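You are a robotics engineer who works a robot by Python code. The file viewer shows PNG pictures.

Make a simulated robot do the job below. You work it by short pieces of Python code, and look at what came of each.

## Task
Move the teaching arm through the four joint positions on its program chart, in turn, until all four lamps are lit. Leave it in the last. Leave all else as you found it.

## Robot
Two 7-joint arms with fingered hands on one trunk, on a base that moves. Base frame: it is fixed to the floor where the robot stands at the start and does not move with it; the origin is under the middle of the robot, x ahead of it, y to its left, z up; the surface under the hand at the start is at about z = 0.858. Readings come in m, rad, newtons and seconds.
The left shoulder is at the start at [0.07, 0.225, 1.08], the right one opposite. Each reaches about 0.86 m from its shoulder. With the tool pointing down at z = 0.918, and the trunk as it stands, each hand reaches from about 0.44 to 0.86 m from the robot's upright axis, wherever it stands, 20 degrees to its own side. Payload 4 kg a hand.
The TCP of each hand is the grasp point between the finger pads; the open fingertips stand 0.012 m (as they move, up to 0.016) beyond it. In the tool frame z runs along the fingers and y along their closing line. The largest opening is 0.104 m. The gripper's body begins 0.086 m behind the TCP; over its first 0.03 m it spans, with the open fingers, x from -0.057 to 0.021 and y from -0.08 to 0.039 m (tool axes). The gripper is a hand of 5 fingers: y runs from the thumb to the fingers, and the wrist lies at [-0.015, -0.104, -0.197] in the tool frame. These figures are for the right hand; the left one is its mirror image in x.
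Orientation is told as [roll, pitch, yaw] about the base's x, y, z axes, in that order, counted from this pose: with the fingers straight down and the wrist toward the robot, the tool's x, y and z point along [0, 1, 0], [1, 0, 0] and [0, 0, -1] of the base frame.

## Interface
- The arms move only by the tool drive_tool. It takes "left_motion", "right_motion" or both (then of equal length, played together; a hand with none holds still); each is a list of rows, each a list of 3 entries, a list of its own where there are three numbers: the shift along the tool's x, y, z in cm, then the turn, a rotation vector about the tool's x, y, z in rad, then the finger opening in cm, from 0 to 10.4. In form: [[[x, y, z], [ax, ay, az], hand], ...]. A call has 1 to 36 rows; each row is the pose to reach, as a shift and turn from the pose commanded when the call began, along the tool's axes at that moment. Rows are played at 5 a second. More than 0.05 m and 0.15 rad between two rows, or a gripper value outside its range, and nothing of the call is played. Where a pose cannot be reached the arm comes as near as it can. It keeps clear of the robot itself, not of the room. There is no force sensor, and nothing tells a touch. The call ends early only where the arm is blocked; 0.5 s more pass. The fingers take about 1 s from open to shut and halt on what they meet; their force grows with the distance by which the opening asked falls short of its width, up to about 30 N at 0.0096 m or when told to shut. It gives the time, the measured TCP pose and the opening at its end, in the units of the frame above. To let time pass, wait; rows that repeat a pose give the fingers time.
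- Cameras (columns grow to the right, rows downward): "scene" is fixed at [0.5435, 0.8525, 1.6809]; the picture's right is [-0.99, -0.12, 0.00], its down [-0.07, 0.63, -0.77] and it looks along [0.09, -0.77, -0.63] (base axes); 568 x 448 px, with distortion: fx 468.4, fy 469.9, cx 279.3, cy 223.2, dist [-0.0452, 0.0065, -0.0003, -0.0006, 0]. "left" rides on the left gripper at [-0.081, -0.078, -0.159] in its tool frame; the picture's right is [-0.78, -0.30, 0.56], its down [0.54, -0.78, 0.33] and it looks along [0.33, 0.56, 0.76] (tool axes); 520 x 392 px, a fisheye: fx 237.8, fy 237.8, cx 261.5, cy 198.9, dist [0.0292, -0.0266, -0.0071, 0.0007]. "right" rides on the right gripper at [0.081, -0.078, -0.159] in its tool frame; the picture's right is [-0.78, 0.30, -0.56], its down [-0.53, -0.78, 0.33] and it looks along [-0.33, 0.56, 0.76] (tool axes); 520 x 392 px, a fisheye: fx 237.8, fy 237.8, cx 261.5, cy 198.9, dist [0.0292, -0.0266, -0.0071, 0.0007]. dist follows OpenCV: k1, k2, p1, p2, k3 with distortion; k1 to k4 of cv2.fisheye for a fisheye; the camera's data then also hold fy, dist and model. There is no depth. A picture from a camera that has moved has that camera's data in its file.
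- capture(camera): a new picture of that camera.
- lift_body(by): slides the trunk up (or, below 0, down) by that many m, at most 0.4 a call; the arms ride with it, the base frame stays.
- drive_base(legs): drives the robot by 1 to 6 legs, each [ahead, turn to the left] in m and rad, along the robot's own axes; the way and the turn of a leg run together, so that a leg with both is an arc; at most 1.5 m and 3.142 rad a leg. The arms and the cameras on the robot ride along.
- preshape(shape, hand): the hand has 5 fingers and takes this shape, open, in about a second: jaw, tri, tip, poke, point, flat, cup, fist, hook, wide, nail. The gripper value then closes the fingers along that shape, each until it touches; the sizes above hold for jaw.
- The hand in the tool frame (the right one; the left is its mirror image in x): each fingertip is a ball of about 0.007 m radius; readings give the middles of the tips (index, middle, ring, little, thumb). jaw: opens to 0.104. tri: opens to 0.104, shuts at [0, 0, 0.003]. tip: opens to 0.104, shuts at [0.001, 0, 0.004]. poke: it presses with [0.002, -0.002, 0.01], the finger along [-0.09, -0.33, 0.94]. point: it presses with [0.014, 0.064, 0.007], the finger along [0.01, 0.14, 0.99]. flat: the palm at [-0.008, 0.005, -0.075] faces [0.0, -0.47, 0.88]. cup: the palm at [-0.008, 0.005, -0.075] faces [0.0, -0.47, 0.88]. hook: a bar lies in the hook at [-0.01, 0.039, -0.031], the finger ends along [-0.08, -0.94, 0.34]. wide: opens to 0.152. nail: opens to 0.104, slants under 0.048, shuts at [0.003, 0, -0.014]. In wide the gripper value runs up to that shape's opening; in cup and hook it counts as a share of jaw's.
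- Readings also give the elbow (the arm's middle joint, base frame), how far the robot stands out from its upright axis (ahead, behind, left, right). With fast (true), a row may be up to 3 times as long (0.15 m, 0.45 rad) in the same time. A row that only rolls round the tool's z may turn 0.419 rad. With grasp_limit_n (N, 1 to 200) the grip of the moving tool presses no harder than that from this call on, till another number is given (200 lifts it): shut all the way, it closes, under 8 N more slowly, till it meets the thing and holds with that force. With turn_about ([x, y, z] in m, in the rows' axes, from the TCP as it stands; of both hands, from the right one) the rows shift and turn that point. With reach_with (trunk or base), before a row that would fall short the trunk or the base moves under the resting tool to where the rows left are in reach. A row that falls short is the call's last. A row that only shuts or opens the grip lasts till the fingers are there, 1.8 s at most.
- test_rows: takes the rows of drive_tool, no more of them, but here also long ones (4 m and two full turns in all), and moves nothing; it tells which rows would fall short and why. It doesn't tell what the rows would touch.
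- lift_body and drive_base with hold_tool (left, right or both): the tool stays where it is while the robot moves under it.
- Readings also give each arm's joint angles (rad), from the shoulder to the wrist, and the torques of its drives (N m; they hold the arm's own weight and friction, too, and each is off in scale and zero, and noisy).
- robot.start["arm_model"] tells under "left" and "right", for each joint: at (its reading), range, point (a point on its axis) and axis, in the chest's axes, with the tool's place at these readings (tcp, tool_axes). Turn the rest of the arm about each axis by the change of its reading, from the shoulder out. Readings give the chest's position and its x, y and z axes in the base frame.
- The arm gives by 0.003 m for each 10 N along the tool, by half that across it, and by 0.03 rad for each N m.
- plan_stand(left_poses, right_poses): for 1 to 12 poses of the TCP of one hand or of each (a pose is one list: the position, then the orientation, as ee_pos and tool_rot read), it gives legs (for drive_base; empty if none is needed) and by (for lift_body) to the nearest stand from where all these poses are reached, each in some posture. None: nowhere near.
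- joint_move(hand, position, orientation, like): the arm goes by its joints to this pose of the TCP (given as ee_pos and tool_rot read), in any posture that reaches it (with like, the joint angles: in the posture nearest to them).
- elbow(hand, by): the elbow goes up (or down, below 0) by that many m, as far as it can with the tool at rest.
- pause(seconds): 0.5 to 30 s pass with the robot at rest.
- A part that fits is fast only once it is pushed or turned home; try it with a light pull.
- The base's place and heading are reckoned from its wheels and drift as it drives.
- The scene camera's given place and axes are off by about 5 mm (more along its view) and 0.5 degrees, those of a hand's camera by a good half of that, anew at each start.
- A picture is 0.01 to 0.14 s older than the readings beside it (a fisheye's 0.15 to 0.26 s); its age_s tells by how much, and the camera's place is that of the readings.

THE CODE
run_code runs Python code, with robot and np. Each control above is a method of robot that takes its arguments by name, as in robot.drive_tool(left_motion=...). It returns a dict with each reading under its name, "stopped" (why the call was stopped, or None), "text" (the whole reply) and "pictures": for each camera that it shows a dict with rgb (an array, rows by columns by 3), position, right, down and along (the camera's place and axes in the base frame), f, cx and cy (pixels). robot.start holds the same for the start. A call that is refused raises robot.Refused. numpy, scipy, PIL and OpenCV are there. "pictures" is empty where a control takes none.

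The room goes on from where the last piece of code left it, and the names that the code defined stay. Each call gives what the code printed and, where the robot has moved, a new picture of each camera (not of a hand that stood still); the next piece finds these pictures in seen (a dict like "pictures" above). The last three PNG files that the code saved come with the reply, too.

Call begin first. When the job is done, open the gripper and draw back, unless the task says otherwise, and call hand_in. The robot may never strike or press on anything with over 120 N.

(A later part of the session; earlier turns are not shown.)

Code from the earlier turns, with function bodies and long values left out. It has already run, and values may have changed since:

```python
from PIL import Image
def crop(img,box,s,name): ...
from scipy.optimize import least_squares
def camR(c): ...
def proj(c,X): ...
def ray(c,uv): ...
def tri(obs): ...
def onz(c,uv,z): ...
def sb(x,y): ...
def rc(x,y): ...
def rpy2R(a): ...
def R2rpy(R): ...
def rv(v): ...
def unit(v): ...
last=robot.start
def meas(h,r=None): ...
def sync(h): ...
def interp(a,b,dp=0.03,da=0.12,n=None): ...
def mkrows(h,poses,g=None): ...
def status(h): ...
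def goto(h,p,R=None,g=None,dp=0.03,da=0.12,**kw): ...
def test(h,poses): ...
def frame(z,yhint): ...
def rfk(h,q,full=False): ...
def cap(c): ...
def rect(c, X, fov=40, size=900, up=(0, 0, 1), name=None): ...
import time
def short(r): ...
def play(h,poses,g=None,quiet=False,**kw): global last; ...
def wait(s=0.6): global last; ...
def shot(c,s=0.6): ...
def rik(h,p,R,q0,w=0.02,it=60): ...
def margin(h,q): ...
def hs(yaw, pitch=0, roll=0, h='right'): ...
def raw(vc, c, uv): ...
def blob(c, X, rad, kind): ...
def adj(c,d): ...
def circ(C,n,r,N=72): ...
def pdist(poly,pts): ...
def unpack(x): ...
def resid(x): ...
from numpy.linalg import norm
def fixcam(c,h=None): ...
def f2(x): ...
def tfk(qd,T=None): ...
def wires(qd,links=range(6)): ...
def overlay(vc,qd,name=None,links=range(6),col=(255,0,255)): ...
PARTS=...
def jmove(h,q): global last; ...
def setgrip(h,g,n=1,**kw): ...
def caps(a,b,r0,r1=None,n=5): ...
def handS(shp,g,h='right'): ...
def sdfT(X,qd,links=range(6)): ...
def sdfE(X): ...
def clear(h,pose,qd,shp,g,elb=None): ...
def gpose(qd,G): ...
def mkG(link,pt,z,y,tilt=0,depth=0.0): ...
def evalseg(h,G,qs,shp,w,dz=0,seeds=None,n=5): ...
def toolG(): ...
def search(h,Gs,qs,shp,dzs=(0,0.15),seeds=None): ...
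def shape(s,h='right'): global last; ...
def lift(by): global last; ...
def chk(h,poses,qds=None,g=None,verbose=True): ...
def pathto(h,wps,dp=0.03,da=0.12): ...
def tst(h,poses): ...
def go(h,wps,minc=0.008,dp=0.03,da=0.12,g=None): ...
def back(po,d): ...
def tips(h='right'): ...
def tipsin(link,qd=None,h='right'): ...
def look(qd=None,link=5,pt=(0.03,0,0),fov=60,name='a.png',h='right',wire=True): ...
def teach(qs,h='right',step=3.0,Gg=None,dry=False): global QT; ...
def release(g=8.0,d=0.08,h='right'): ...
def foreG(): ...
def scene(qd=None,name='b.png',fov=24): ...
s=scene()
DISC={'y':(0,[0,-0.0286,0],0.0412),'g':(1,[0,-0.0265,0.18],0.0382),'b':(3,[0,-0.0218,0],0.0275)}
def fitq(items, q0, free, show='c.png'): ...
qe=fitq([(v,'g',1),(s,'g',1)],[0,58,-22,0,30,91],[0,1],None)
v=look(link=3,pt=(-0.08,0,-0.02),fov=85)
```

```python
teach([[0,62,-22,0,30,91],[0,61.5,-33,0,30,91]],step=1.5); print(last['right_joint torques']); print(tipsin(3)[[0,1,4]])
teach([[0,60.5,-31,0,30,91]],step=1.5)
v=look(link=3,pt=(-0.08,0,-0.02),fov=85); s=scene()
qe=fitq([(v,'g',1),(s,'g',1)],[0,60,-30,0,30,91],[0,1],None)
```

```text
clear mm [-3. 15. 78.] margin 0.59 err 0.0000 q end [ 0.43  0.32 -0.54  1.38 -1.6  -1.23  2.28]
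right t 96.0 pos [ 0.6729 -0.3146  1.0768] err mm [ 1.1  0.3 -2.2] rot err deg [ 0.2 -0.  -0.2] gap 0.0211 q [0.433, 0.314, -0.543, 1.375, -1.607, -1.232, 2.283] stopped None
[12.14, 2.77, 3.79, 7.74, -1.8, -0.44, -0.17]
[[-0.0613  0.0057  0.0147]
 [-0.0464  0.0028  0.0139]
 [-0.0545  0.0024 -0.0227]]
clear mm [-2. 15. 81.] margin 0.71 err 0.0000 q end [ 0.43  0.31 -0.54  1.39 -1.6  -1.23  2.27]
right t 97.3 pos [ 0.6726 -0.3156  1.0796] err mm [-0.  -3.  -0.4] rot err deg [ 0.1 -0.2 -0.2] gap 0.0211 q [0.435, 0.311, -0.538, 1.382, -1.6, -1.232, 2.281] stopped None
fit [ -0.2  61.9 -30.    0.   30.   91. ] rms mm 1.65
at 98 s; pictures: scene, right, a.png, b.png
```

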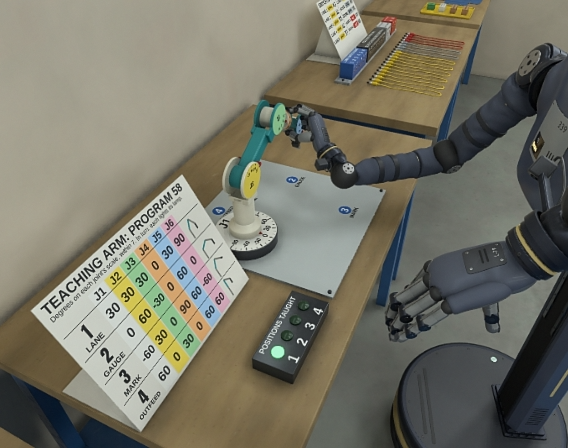

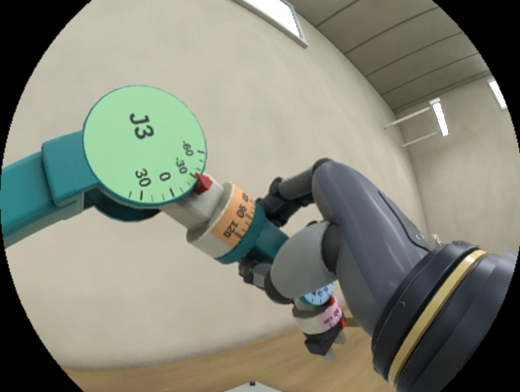

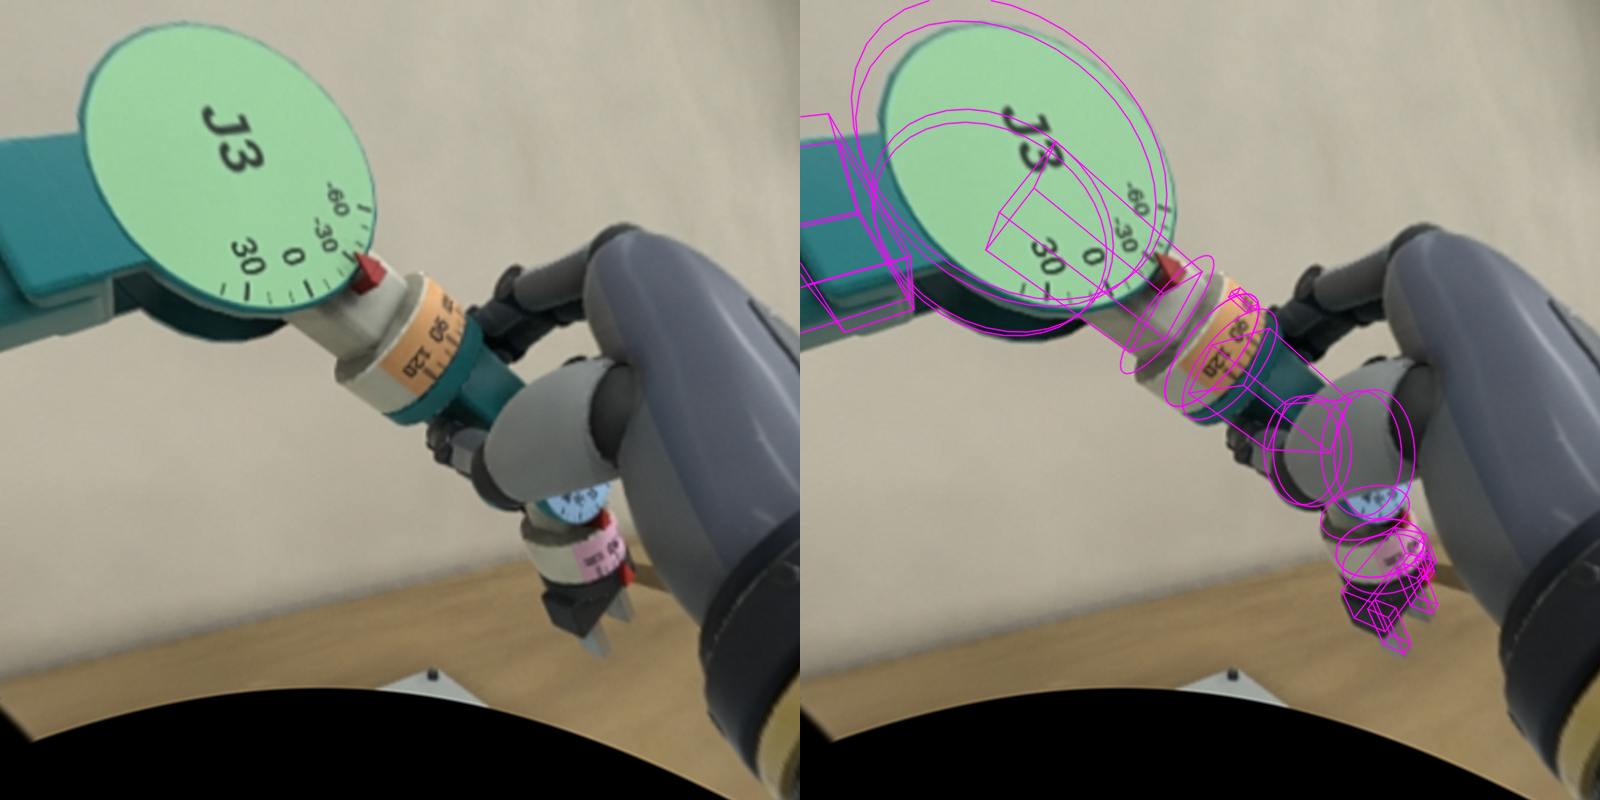

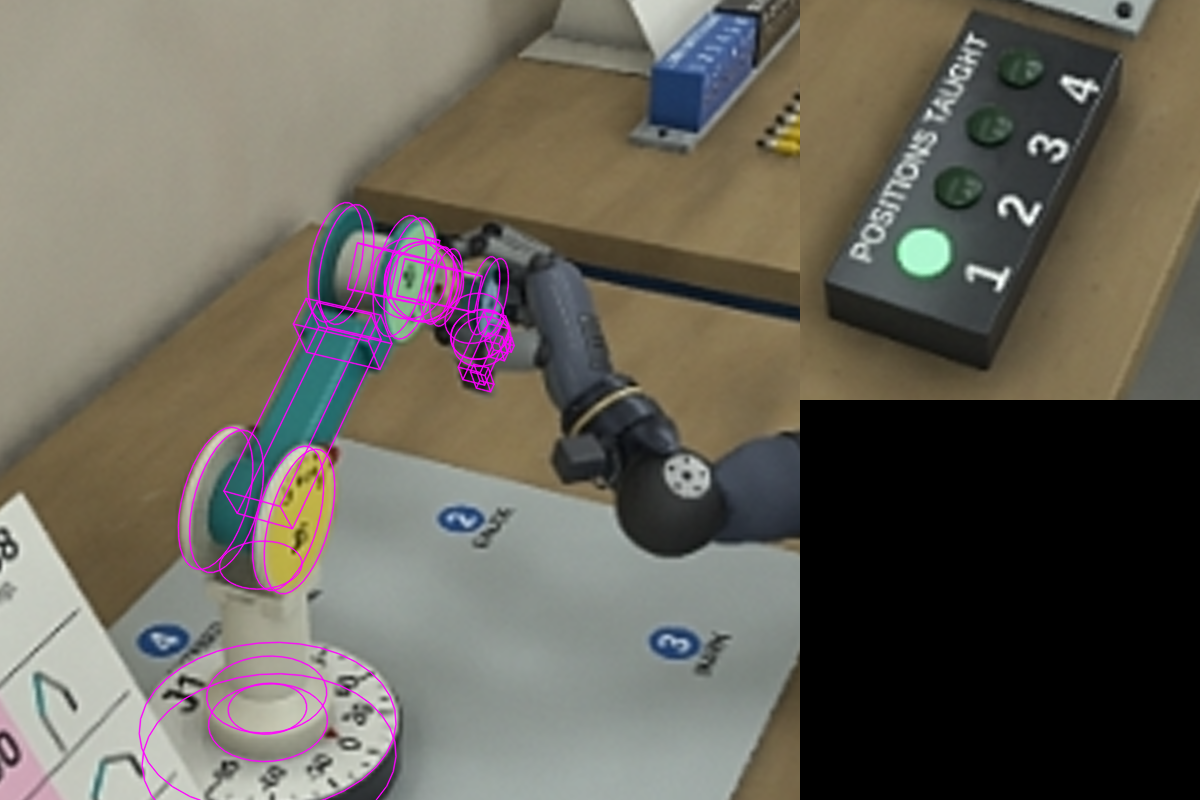

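```python
QT=np.array([0,61,-31,0,30,91.])
release(g=6.0,d=0.10)
v=look(link=3,pt=(-0.05,0,-0.02),fov=75); s=scene()
search('right',toolG(),[QT,[0,61,-31,0,60,0]],'tip',dzs=(0.2,0.1),seeds=[last['right_joint angles'],[0.8,0.6,-0.4,1.5,0.8,-0.8,0.8]])
```

```text
clear mm [ 9. 35. 77.] margin 0.68 err 0.0000 q end [ 0.22  0.32 -0.57  1.73 -1.65 -1.33  2.1 ]
right t 102.9 pos [ 0.5814 -0.2716  1.0842] err mm [-0.8 -1.2 -2.7] rot err deg [-0.2 -0.1 -0.1] gap 0.0582 q [0.222, 0.326, -0.585, 1.721, -1.646, -1.339, 2.11] stopped None
at 104 s; pictures: scene, right, a.png, b.png
```

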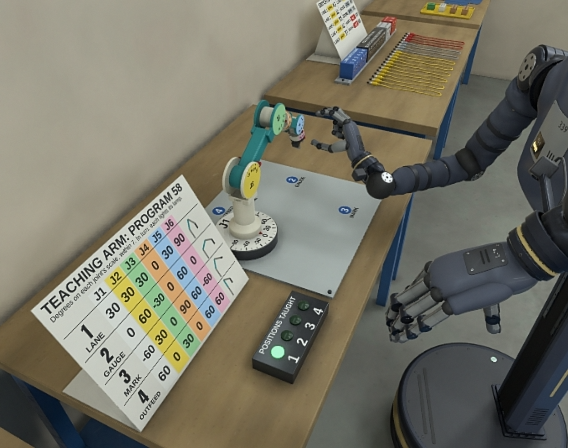

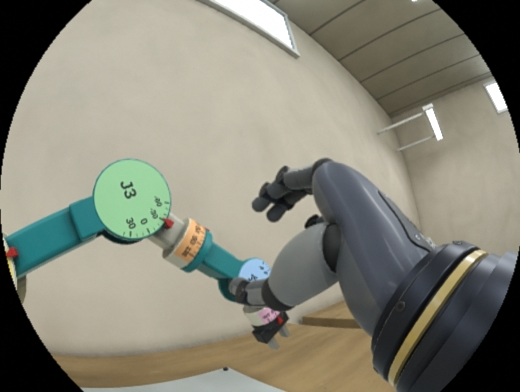

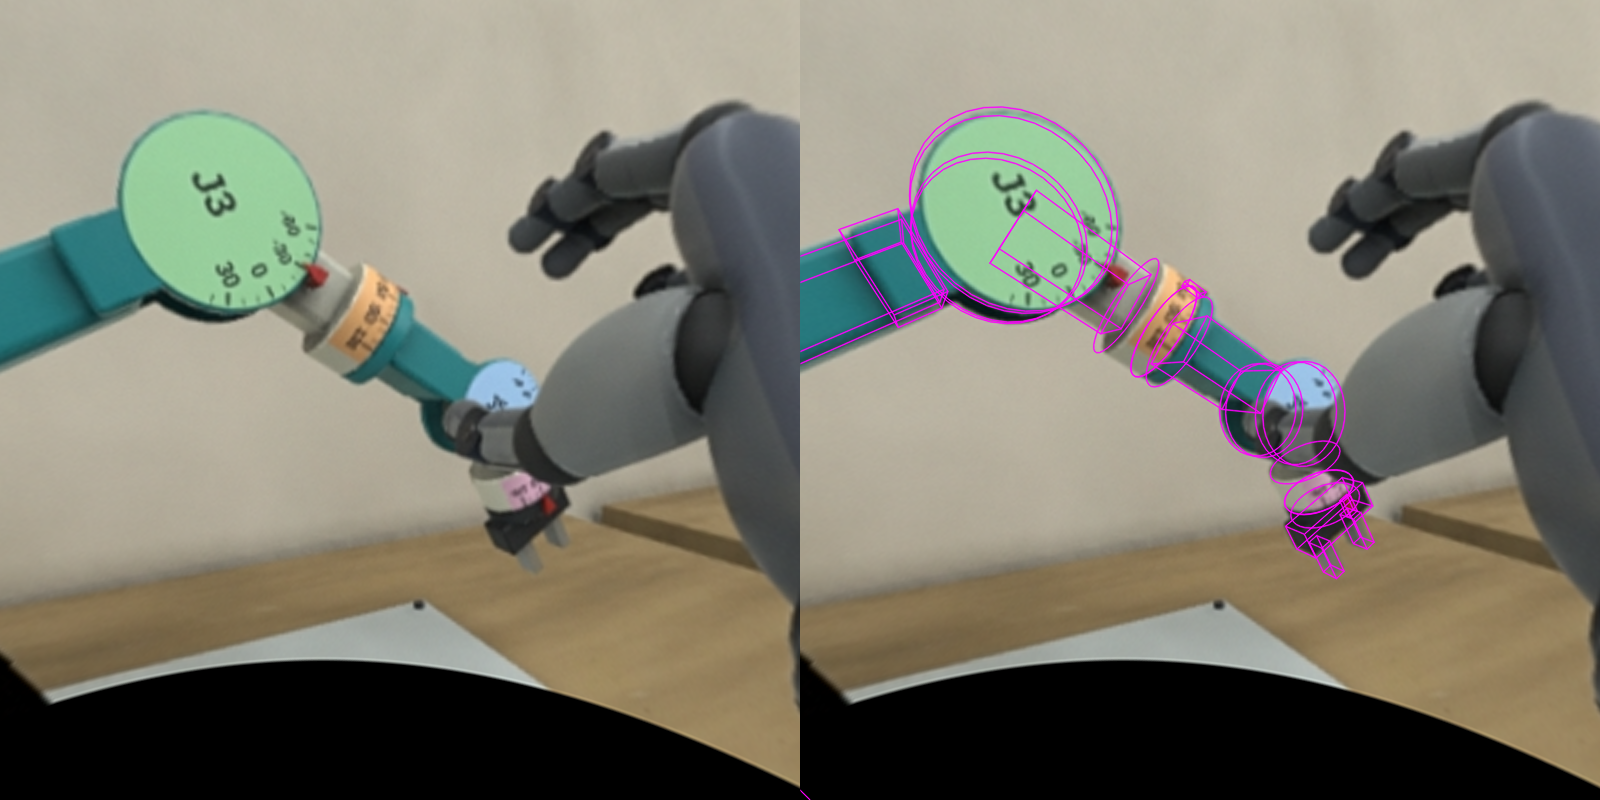

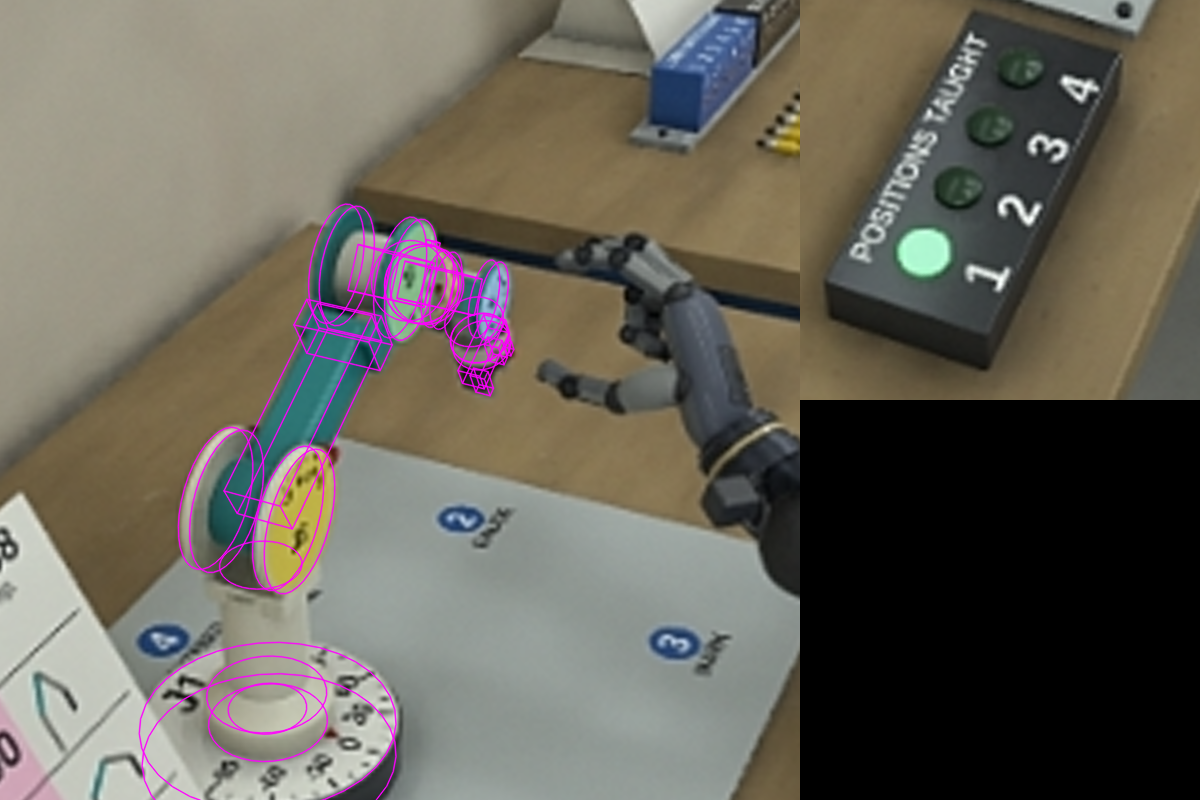

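```python
def T3(t,sz=-1,sy=1,depth=-0.002):
    t=np.radians(t); return mkG(5,[0.0762,0,0],[-np.sin(t),0,sz*np.cos(t)],[0,sy,0],depth=depth)
def T2(t,sz=1,sy=1,depth=-0.002):
    t=np.radians(t); return mkG(5,[0.0762,0,0],[-np.sin(t),sz*np.cos(t),0],[0,0,sy],depth=depth)
def rep(h,G,qs,shp,w,dz,seeds=None,tag=''):
    r=evalseg(h,G,np.array(qs,float),shp,w,dz,seeds or [last[h+'_joint angles']])
    print(tag,'dz',dz,'err %.3f mg %.2f'%(r['err'],r['mg']),'cl',np.round(r['cl']*1000),np.round(r['Q'][0],1),np.round(r['Q'][-1],1)); return r
for t in(-25,-15,0,10):
    for dz in(0.1,0.2):
        rep('right',T3(t),[QT,[0,61,-31,0,60,90],[0,61,-31,0,60,0]],'tip',5.0,dz,tag=t)
```

```text
-25 dz 0.1 err 0.000 mg 0.36 cl [-2. 11.  5.] [ 0.4  0.1 -0.2  1.6 -1.3 -1.3  2.1] [ 0.5  0.8 -0.1  1.3  1.6 -0.9  0.4]
-25 dz 0.2 err 0.000 mg 0.37 cl [-2. 11. 72.] [ 0.4  0.1 -0.2  1.3 -1.4 -1.3  2.4] [ 1.3  1.  -2.   1.1  0.6  0.5  2.2]
-15 dz 0.1 err 0.000 mg 0.38 cl [-2. 13. -4.] [ 0.4  0.2 -0.2  1.6 -1.3 -1.2  2.3] [ 1.4  1.1 -1.9  1.3  0.5  0.5  2.4]
-15 dz 0.2 err 0.000 mg 0.34 cl [-2. 13. 55.] [ 0.3  0.2 -0.3  1.3 -1.4 -1.2  2.6] [ 1.   1.  -1.5  1.   0.3  0.6  2.4]
0 dz 0.1 err 0.000 mg 0.23 cl [ -2.  17. -14.] [ 0.3  0.3 -0.3  1.5 -1.5 -1.1  2.7] [ 0.9  1.1 -1.2  1.1  0.3  0.7  2.5]
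0 dz 0.2 err 0.016 mg 0.00 cl [-2. 17. 10.] [ 0.3  0.3 -0.4  1.2 -1.5 -1.2  3. ] [ 0.6  0.8 -0.8  0.8 -0.1  0.9  2.6]
10 dz 0.1 err 0.010 mg 0.00 cl [ -2.  16. -21.] [ 0.3  0.4 -0.4  1.4 -1.5 -1.2  3. ] [ 0.7  0.9 -0.9  1.   0.2  0.8  2.6]
10 dz 0.2 err 0.039 mg 0.00 cl [ -2.  16. -20.] [ 0.4  0.4 -0.6  1.1 -1.6 -1.3  3. ] [ 0.4  0.4 -0.6  1.1 -1.6 -1.3  3. ]
at 104 s; pictures: none, as the robot has not moved
```

```python
QT=np.array([0,61.5,-31.8,0,30,91.])
shape('tip'); setgrip('right',8.0)
G=T3(-18); po=gpose(QT,G)
go('right',[back(po,0.10),back(po,0.055)])
v=look(link=3,pt=(0.0,0,-0.02),fov=65)
qe=fitq([(v,'b',1),(s,'b',1),(s,'g',1)],QT,[0,1,2])
```

```text
clear mm [40. 58. 64.] margin 0.56 err 0.0000 q end [ 0.21  0.22 -0.32  1.57 -1.37 -1.33  2.44]
right t 107.4 pos [ 0.5974 -0.3716  0.9987] err mm [ 0.5 -1.8  0.1] rot err deg [-0.  -0.5 -0.1] gap 0.0809 q [0.22, 0.257, -0.36, 1.569, -1.333, -1.375, 2.454] stopped None
fit [ -0.1  61.8 -32.7   0.   30.   91. ] rms mm 1.19
at 108 s; pictures: scene, right, a.png, c.png
```

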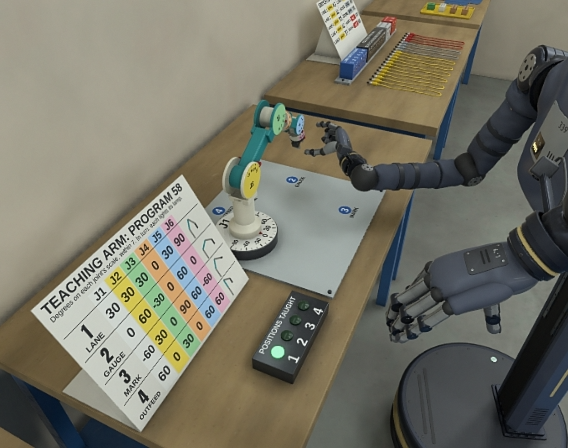

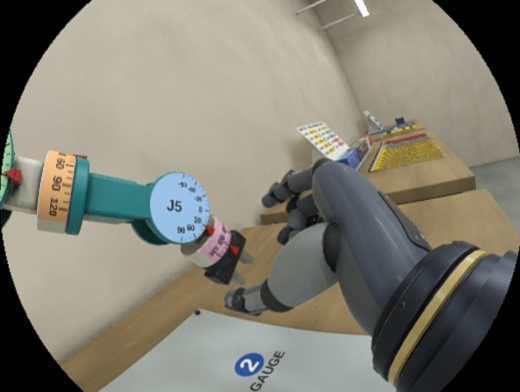

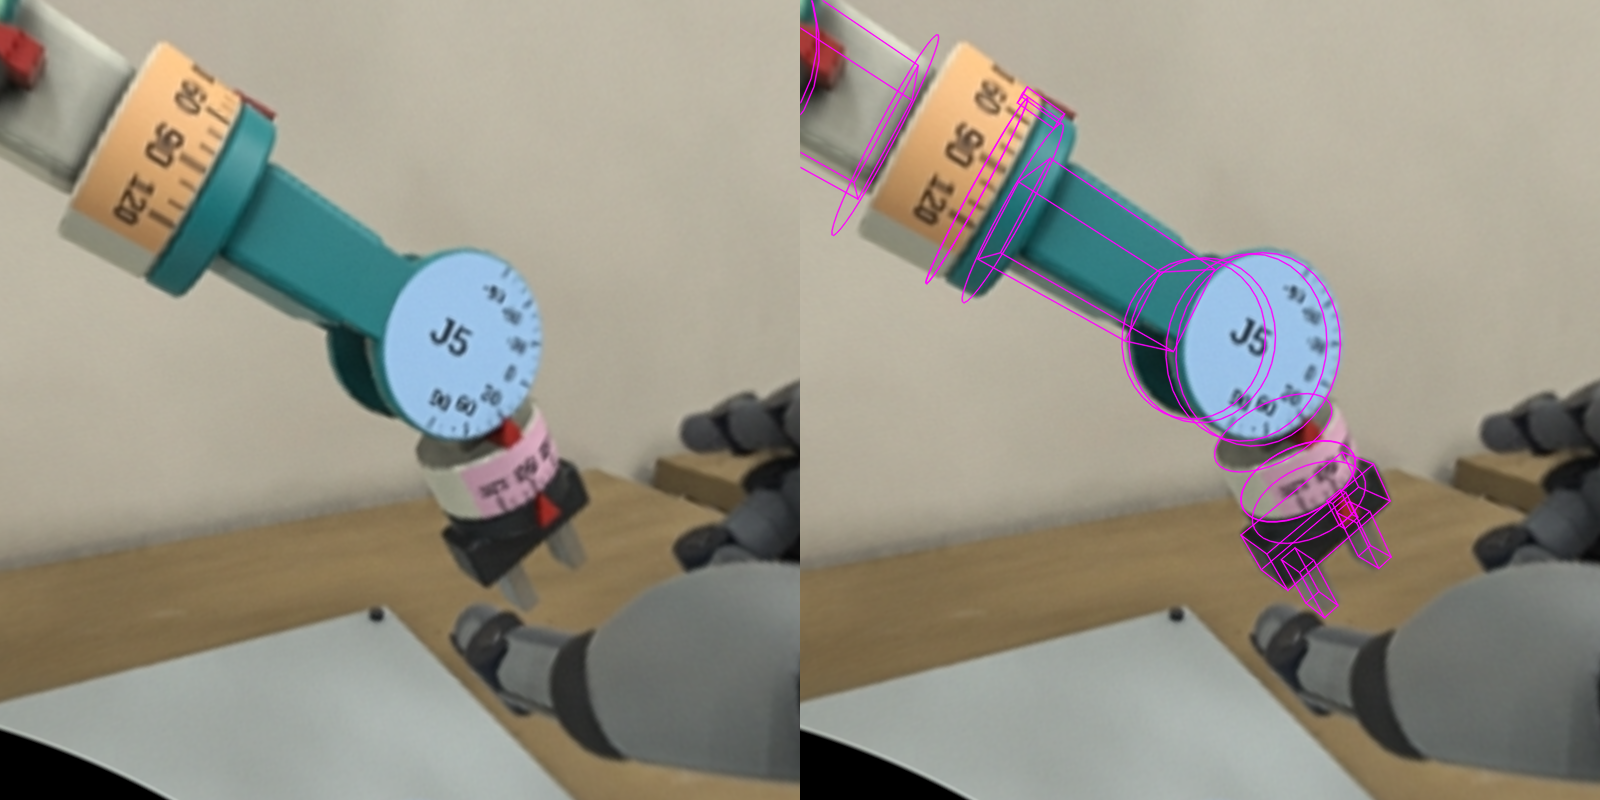

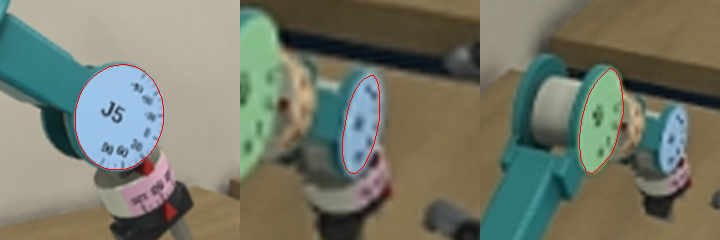

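```python
PARTS=[p for p in PARTS if not(p[0] in(2,3))]+[(2,'box',[0,-0.015,-0.015],[0.063,0.015,0.015]),(2,'cyl',0,0.063,0.086,0.027,[0,0,0]),
(3,'cyl',0,-0.084,-0.075,0.027,[0,0,0]),(3,'box',[-0.075,-0.0195,-0.012],[-0.025,0.0195,0.012]),
(3,'cyl',1,-0.0218,-0.015,0.0285,[0,0,0]),(3,'cyl',1,0.015,0.0218,0.0285,[0,0,0]),(3,'box',[-0.085,-0.003,0.027],[-0.075,0.003,0.030])]
QT=np.array([0,61.8,-32.6,0,30,91.])
po=gpose(QT,G); go('right',[po],minc=0.002,dp=0.012)
wait(0.5); setgrip('right',6.2); setgrip('right',0,grasp_limit_n=18); status('right'); print(tipsin(5)[[0,4]])
teach([[0,61.8,-32.6,0,62,91]]); print(tipsin(5)[[0,4]])
v=look()
```

```text
clear mm [13. 12. 62.] margin 0.47 err 0.0000 q end [ 0.34  0.23 -0.31  1.34 -1.35 -1.27  2.54]
right t 109.4 pos [ 0.6424 -0.3975  0.986 ] err mm [-0.8 -1.   0.8] rot err deg [ 0.1 -0.4 -0.1] gap 0.0809 q [0.346, 0.257, -0.344, 1.344, -1.326, -1.3, 2.548] stopped None
right t 112.7 pos [ 0.6421 -0.3983  0.9855] err mm [-1.1 -1.8  0.3] rot err deg [ 0.1 -0.3 -0.2] gap 0.0448 q [0.346, 0.257, -0.344, 1.344, -1.325, -1.3, 2.546] stopped None
[[ 0.0782  0.03   -0.0009]
 [ 0.0773 -0.0342  0.0002]]
clear mm [-4. 12. 65.] margin 0.39 err 0.0000 q end [ 0.35  0.03 -0.12  1.45 -1.12 -1.21  2.61]
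right t 115.4 pos [ 0.6564 -0.3601  0.9755] err mm [ 0.7 -1.9  0.9] rot err deg [ 0.2 -0.4 -0.2] gap 0.044 q [0.368, 0.108, -0.211, 1.447, -1.042, -1.279, 2.656] stopped None
[[ 0.0769  0.0285 -0.0026]
 [ 0.0752 -0.0333 -0.0026]]
at 116 s; pictures: scene, right, a.png
```

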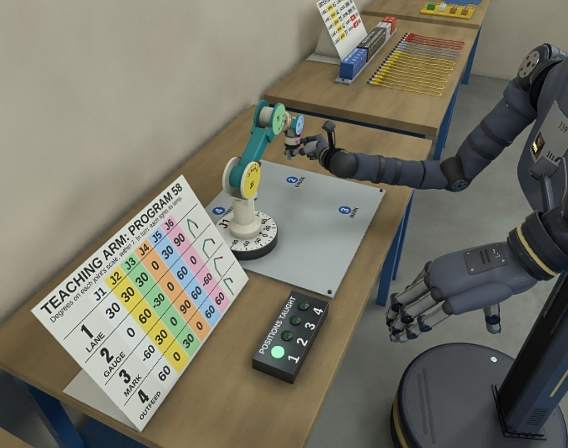

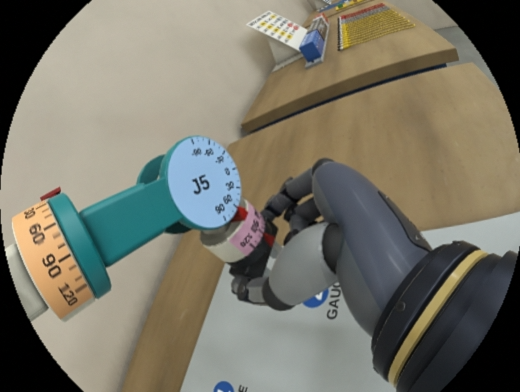

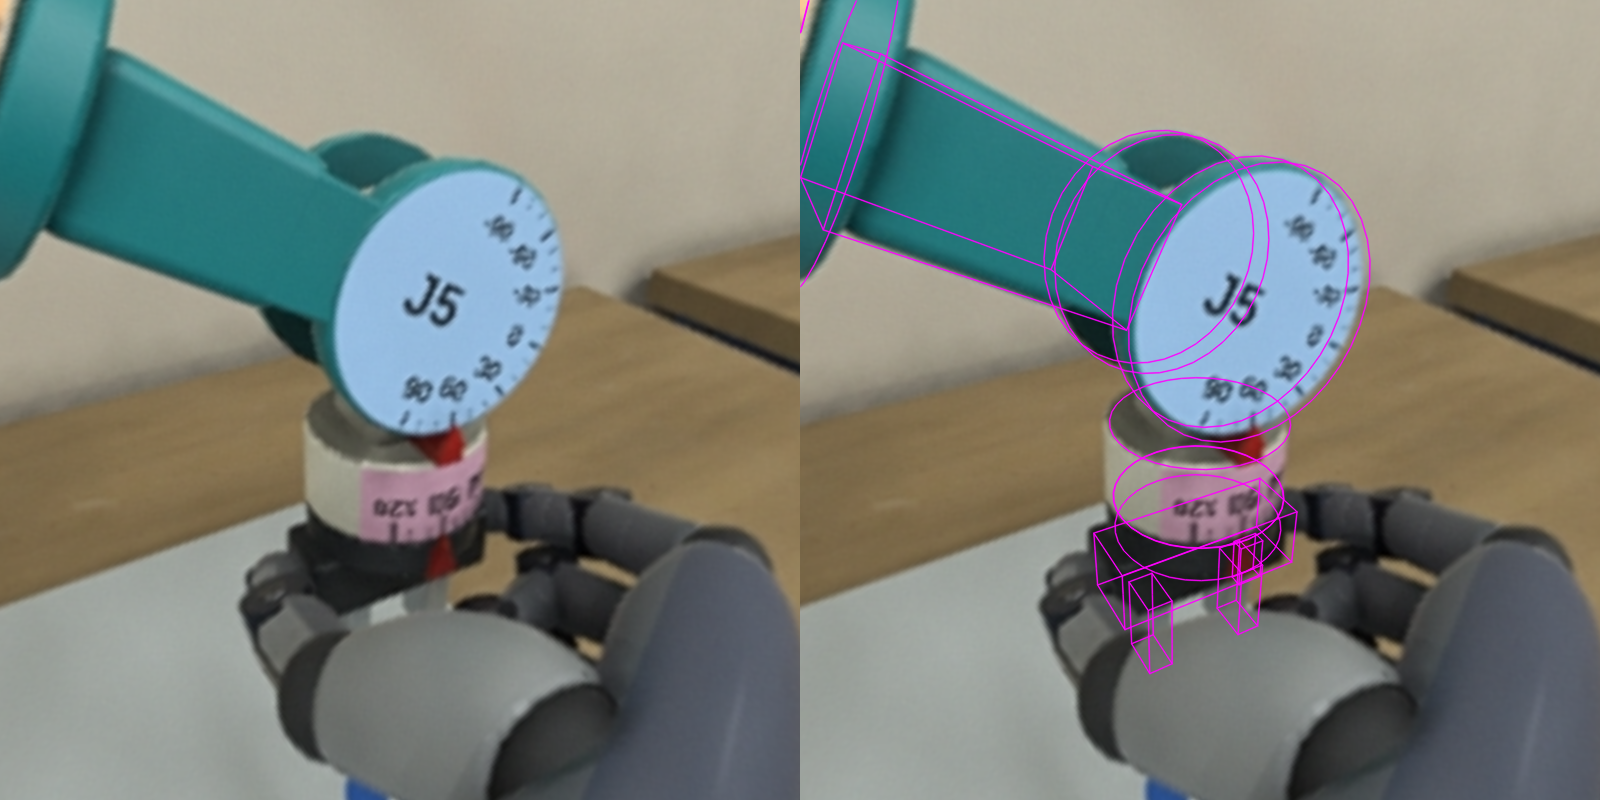

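```python
teach([[0,61.8,-32.6,0,61.5,45]],step=3); print(tipsin(5)[[0,4]], last['right_elbow'])
teach([[0,61.8,-32.6,0,61,-2]],step=3); print(tipsin(5)[[0,4]], last['right_elbow'])
wait(1.5)
v=look(); s=scene()
```

```text
clear mm [-4. 12. 77.] margin 0.38 err 0.0000 q end [ 0.13  0.5  -0.1   1.64 -0.16 -0.51  2.08]
right t 119.4 pos [ 0.6567 -0.3622  0.9745] err mm [ 1.1 -1.9 -0. ] rot err deg [ 0.2 -0.3 -0.3] gap 0.0438 q [0.162, 0.634, -0.248, 1.635, -0.293, -0.534, 2.382] stopped None
[[ 0.0778  0.0292 -0.0014]
 [ 0.0773 -0.0338 -0.0012]] [0.1305, -0.4153, 1.0162]
clear mm [-4. 12. 78.] margin 0.55 err 0.0000 q end [ 0.96  1.   -1.44  0.99  0.2   0.64  2.45]
right t 123.0 pos [ 0.6573 -0.3634  0.9752] err mm [ 0.7 -1.5  0.7] rot err deg [ 0.   0.1 -0.2] gap 0.0439 q [0.82, 0.981, -1.157, 0.99, -0.072, 0.635, 2.595] stopped None
[[ 0.0772  0.0281 -0.0001]
 [ 0.0775 -0.0347  0.0003]] [0.2206, -0.4913, 1.1475]
at 125 s; pictures: scene, right, a.png, b.png
```

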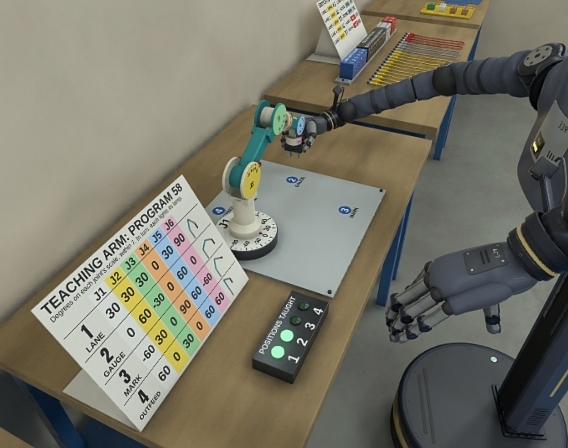

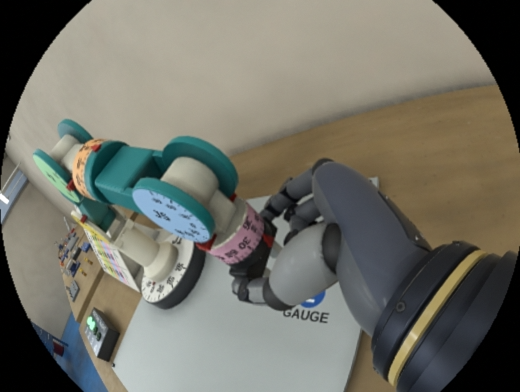

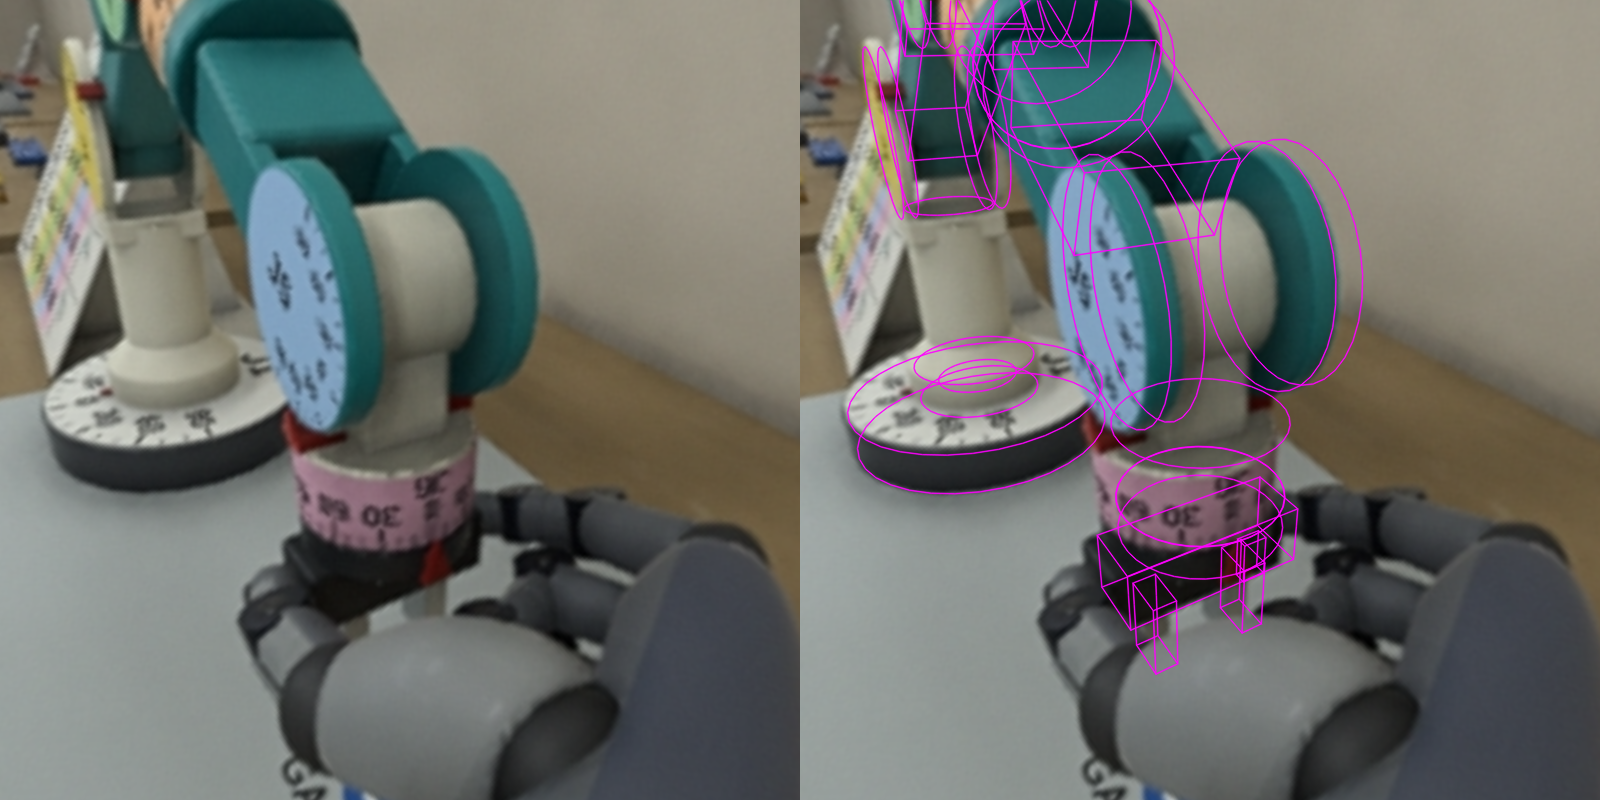

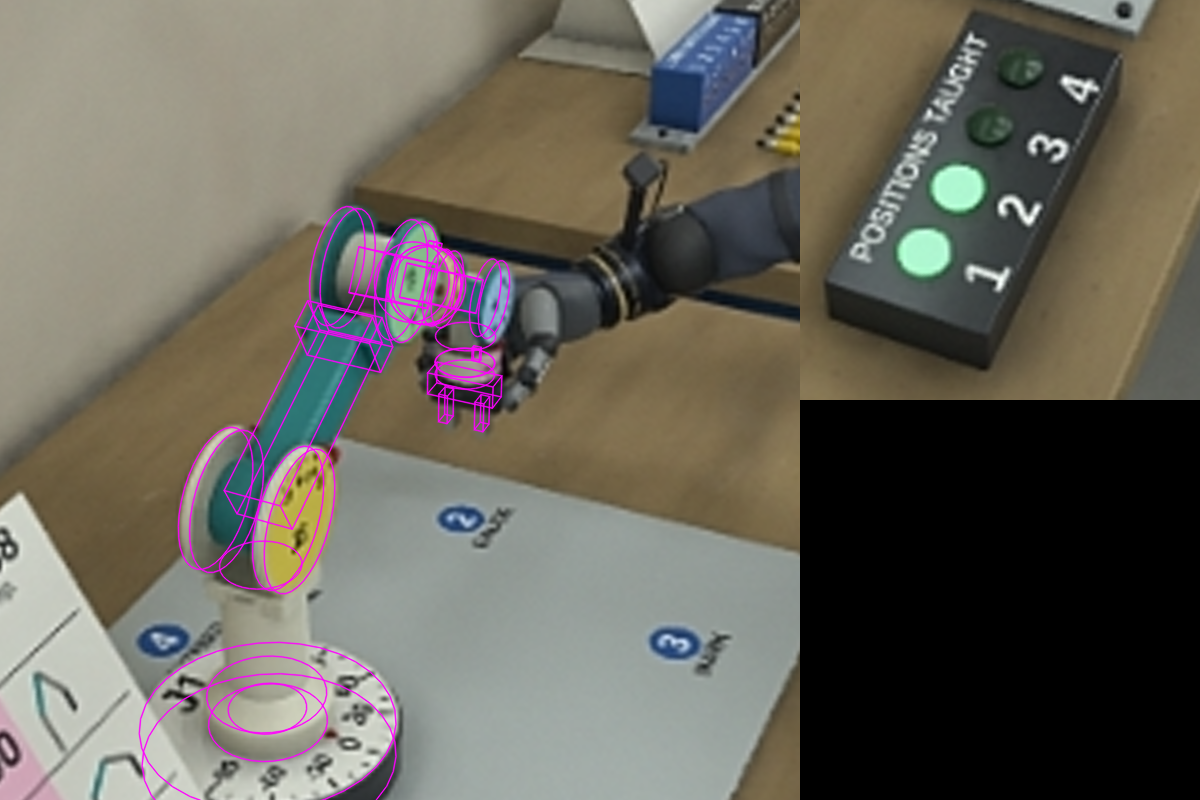

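```python
QT=np.array([-0.5,61.8,-32.6,0,61,0]) if False else QT
r=rep('right',G,[QT,[-60,61.8,-32.6,0,61,-60]],'tip',4.8,0.2,tag='A')
seeds=[last['right_joint angles'],[0.8,0.6,-0.4,1.5,0.8,-0.8,0.8],[0.5,0.6,-0.4,1.8,-0.5,-0.8,2.0]]
path=[[-60,62,-32,0,60,-60],[-60,30,-32,0,60,-60],[-60,30,0,0,60,-60],[-60,30,0,90,60,-60],[-60,30,0,0,60,-60],[-60,0,0,0,60,-60],[-60,0,30,0,60,-60]]
FG={k:v_ for k,v_ in foreG().items() if k[0] in('top','top-','l','l-')}
t0=time.time()
for k,(g_,w) in FG.items():
    for dz in(0.0,0.2):
        r=evalseg('right',g_,np.array(path,float),'tri',w,dz,seeds[1:],n=4)
        if r['err']<0.003: print(k,dz,'mg %.2f'%r['mg'],'cl',np.round(r['cl']*1000),np.round(r['Q'][0],1),np.round(r['Q'][9],1),np.round(r['Q'][-1],1))
print(time.time()-t0)
```

```text
A dz 0.2 err 0.000 mg 0.39 cl [-3. 12. 78.] [ 1.   1.  -1.4  1.   0.2  0.6  2.4] [-0.3  0.6 -0.2  2.1  0.9 -0.4  0.9]
('top-', 0) 0.2 mg 0.11 cl [ -1.  10. 166.] [ 0.9  0.9 -0.8  2.   1.5 -1.1 -1. ] [ 1.8 -0.  -2.   1.4  1.2 -1.9 -0.2] [ 1.4  0.6 -1.1  1.3  1.7 -1.2 -1.3]
('top-', 20) 0.0 mg 0.16 cl [ -1.  17. 122.] [ 1.3  0.9 -0.7  2.1  1.6 -1.1 -0.9] [ 2.3  0.1 -2.   1.6  1.2 -1.8 -0.6] [ 1.7  0.6 -1.   1.4  1.7 -1.2 -1.2]
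('top-', 20) 0.2 mg 0.04 cl [ -1.  17. 168.] [ 1.1  1.1 -1.3  2.2 -1.9  0.6  2.2] [ 1.7  0.1 -2.   1.7 -2.3  2.   2.8] [ 1.5  0.8 -1.4  1.6 -1.5  0.7  1.8]
('top-', 40) 0.0 mg 0.17 cl [ -1.  25. 167.] [ 2.2  1.2 -2.   2.3  1.2 -0.3 -0.7] [ 2.2  0.2 -1.9  1.9  1.  -1.8 -0.7] [ 1.6  0.7 -1.   1.7  1.5 -0.8 -1.3]
('top-', 40) 0.2 mg 0.01 cl [ -1.  25. 165.] [ 0.2  0.8 -0.4  2.3 -2.1  0.6  1.7] [ 1.7  0.2 -2.   1.9 -2.7  2.   2.6] [ 1.3  0.8 -1.3  1.8 -1.8  0.4  1.8]
('l', 20) 0.0 mg 0.37 cl [ -0.  17. -64.] [ 0.6  0.3 -0.   1.5 -0.6  1.4  1.5] [ 1.7  0.8 -1.   1.8 -1.4  1.1  2.1] [ 1.4  0.2 -0.7  0.5 -0.1  1.6  1.1]
('l', 40) 0.0 mg 0.49 cl [ -0.  22. -23.] [ 0.6  0.8 -0.7  1.7  0.3  1.1  0.5] [ 2.3  1.  -2.   2.  -1.4  0.3  2. ] [ 1.1  0.4 -0.8  1.   0.2  1.1  0.8]
('l', 40) 0.2 mg 0.36 cl [-0. 22. 19.] [ 0.5  0.6 -0.8  1.2  0.1  1.5  0.4] [ 2.   1.  -2.2  2.1 -0.5 -0.2  0.8] [ 1.   0.2 -0.8  0.5  0.1  1.6  0.6]
('l-', 0) 0.2 mg 0.02 cl [ -0.  10. 159.] [ 0.5  0.8 -0.5  1.8  1.8 -1.2  1.6] [ 1.7  0.4 -1.6  1.9  1.  -2.   2.9] [ 1.2  0.5 -0.8  1.1  1.9 -1.3  1.5]
('l-', 20) 0.0 mg 0.05 cl [ -0.  -4. -11.] [ 0.7  0.8 -0.2  2.1  1.6 -1.3  2.3] [ 2.1  0.4 -1.6  1.9  1.1 -2.   2.9] [ 1.5  0.7 -0.9  1.3  1.9 -1.1  2.1]
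('l-', 40) 0.2 mg 0.10 cl [ -0. -12.  98.] [-0.   0.3  0.   2.1  1.2 -1.   2. ] [ 0.4  0.  -0.7  2.1 -0.9 -1.6  2.1] [ 0.6  0.3 -0.1  1.7  1.1 -1.1  2.1]
20.49078106880188
at 125 s; pictures: none, as the robot has not moved
```

```python
def FR(t=-8):
    t=np.radians(t); return mkG(3,[-0.054,0,0],[-np.sin(t),np.cos(t),0],[0,0,1])
sd=[[0.44,0.25,-0.52,1.36,-1.58,-1.28,2.32]]
rep('right',FR(),[[0,62,-32,0,60,0],[0,30,-32,0,60,0],[0,30,0,0,60,0]],'tri',2.4,0.2,sd,tag='i')
for t in(-18,0,15):
    for dz in(0.1,0.2,0.3):
        r=rep('right',T3(t),[[0,30,0,0,60,0],[-60,30,0,0,60,-60],[-60,30,0,90,60,-60]],'tip',4.8,dz,[[0.8,0.9,-0.8,1.3,-0.1,0.3,2.4],[0.5,0.8,-0.1,1.3,1.6,-0.9,0.4]],tag=('ii',t))
for dz in(0.1,0.2):
    rep('right',FR(),[[0,30,0,0,60,60],[0,0,0,0,60,60],[0,0,30,0,60,60],[60,0,30,0,60,60]],'tri',2.4,dz,sd,tag='iii')
```

```text
i dz 0.2 err 0.000 mg 0.60 cl [-1. 15. 83.] [ 0.4  0.3 -0.6  1.4 -1.6 -1.2  2.3] [ 0.6  0.2 -0.6  1.4 -1.5 -1.3  2.1]
('ii', -18) dz 0.1 err 0.000 mg 0.03 cl [-3. 12. 16.] [ 0.6  0.7 -0.1  1.4  1.5 -0.9  0.7] [ 0.5  0.3 -0.8  2.4 -0.9 -1.8  0.8]
('ii', -18) dz 0.2 err 0.000 mg 0.14 cl [ -3.  12. 129.] [ 0.5  0.6 -0.1  1.3  1.6 -0.8  0.4] [ 0.1  0.1 -0.6  2.3 -1.2 -1.3  0.9]
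('ii', -18) dz 0.3 err 0.000 mg 0.36 cl [ -3.  12. 147.] [ 0.9  0.9 -1.4  1.   0.2  0.5  2.3] [-0.2  0.1 -0.5  2.1 -1.4 -1.   1.3]
('ii', 0) dz 0.1 err 0.011 mg 0.00 cl [-3. 17. 31.] [ 0.5  0.5  0.1  1.4  1.7 -0.8  0.5] [ 0.2  0.3 -0.5  2.5 -0.7 -1.3  0.8]
('ii', 0) dz 0.2 err 0.000 mg 0.13 cl [ -3.  17. 117.] [ 0.9  0.9 -1.2  1.1  0.4  0.6  2.4] [-0.2  0.  -0.3  2.4 -0.9 -0.8  0.9]
('ii', 0) dz 0.3 err 0.007 mg 0.00 cl [ -3.  17. 120.] [ 0.7  0.7 -1.1  0.7  0.2  0.8  2.4] [-0.4 -0.4  0.   2.1 -0.8 -0.1  0.6]
('ii', 15) dz 0.1 err 0.025 mg 0.00 cl [-3. 15. 57.] [ 0.9  1.  -1.1  1.3  0.6  0.6  2.4] [ 0.8  1.  -1.1  2.5  2.6  1.5 -1.3]
('ii', 15) dz 0.2 err 0.000 mg 0.13 cl [-3. 15. 57.] [ 0.5  0.2  0.3  1.   1.9 -1.  -0. ] [-0.3 -0.2 -0.   2.4 -0.1 -0.4  0.3]
('ii', 15) dz 0.3 err 0.001 mg 0.09 cl [-3. 15. 69.] [ 0.8  0.3  0.5  0.1  1.9 -1.3 -0.6] [-0.4 -0.2  0.   2.1  0.8 -0.1 -0.6]
iii dz 0.1 err 0.025 mg 0.00 cl [-1. 15. 19.] [ 0.7  0.2 -0.5  1.6 -1.4 -1.2  1.8] [ 1.1  0.5 -1.   1.1 -1.6 -0.4  3. ]
iii dz 0.2 err 0.059 mg 0.00 cl [ -1.  15. 103.] [ 0.6  0.2 -0.6  1.4 -1.6 -1.3  2.1] [ 1.1  0.4 -1.3  0.9 -1.6 -0.7  3. ]
at 125 s; pictures: none, as the robot has not moved
```

```python
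QT=np.array([-0.5,61.8,-32.6,0,61,0])
release(8.0,0.08)
# go round the tool at a distance, the way I came
ring=[back(gpose([-0.5,61.8,-32.6,0,61,a],G),0.09) for a in(20,45,70,90)]
G=FR(); po=gpose(QT,G)
go('right',ring+[back(po,0.11)])
shape('tri'); setgrip('right',6.0)
v=look(link=3,pt=(-0.05,0,-0.02),fov=75); s=scene()
qe=fitq([(v,'g',1),(s,'b',1),(s,'g',1)],QT,[0,1,2],None)
```

```text
clear mm [13. 30. 84.] margin 0.39 err 0.0000 q end [ 0.89  1.06 -1.24  0.87 -0.02  0.83  2.61]
right t 128.5 pos [ 0.6361 -0.4359  0.9988] err mm [ 0.6 -0.8 -0.2] rot err deg [ 0.1 -0.1 -0.2] gap 0.0815 q [0.852, 1.058, -1.164, 0.866, -0.082, 0.827, 2.639] stopped None
clear mm [59. 82. 76.] margin 0.03 err 0.0000 q end [ 0.08  0.11 -0.35  1.75 -1.88 -1.1   2.15]
right t 133.7 pos [ 0.572  -0.2682  1.0841] err mm [ 1.5 -0.7  0.2] rot err deg [-0.   0.  -0.1] gap 0.0815 q [0.204, 0.337, -0.604, 1.747, -1.648, -1.367, 2.089] stopped None
fit [ -0.8  61.6 -30.5   0.   61.    0. ] rms mm 1.27
at 136 s; pictures: scene, right, a.png, b.png
```

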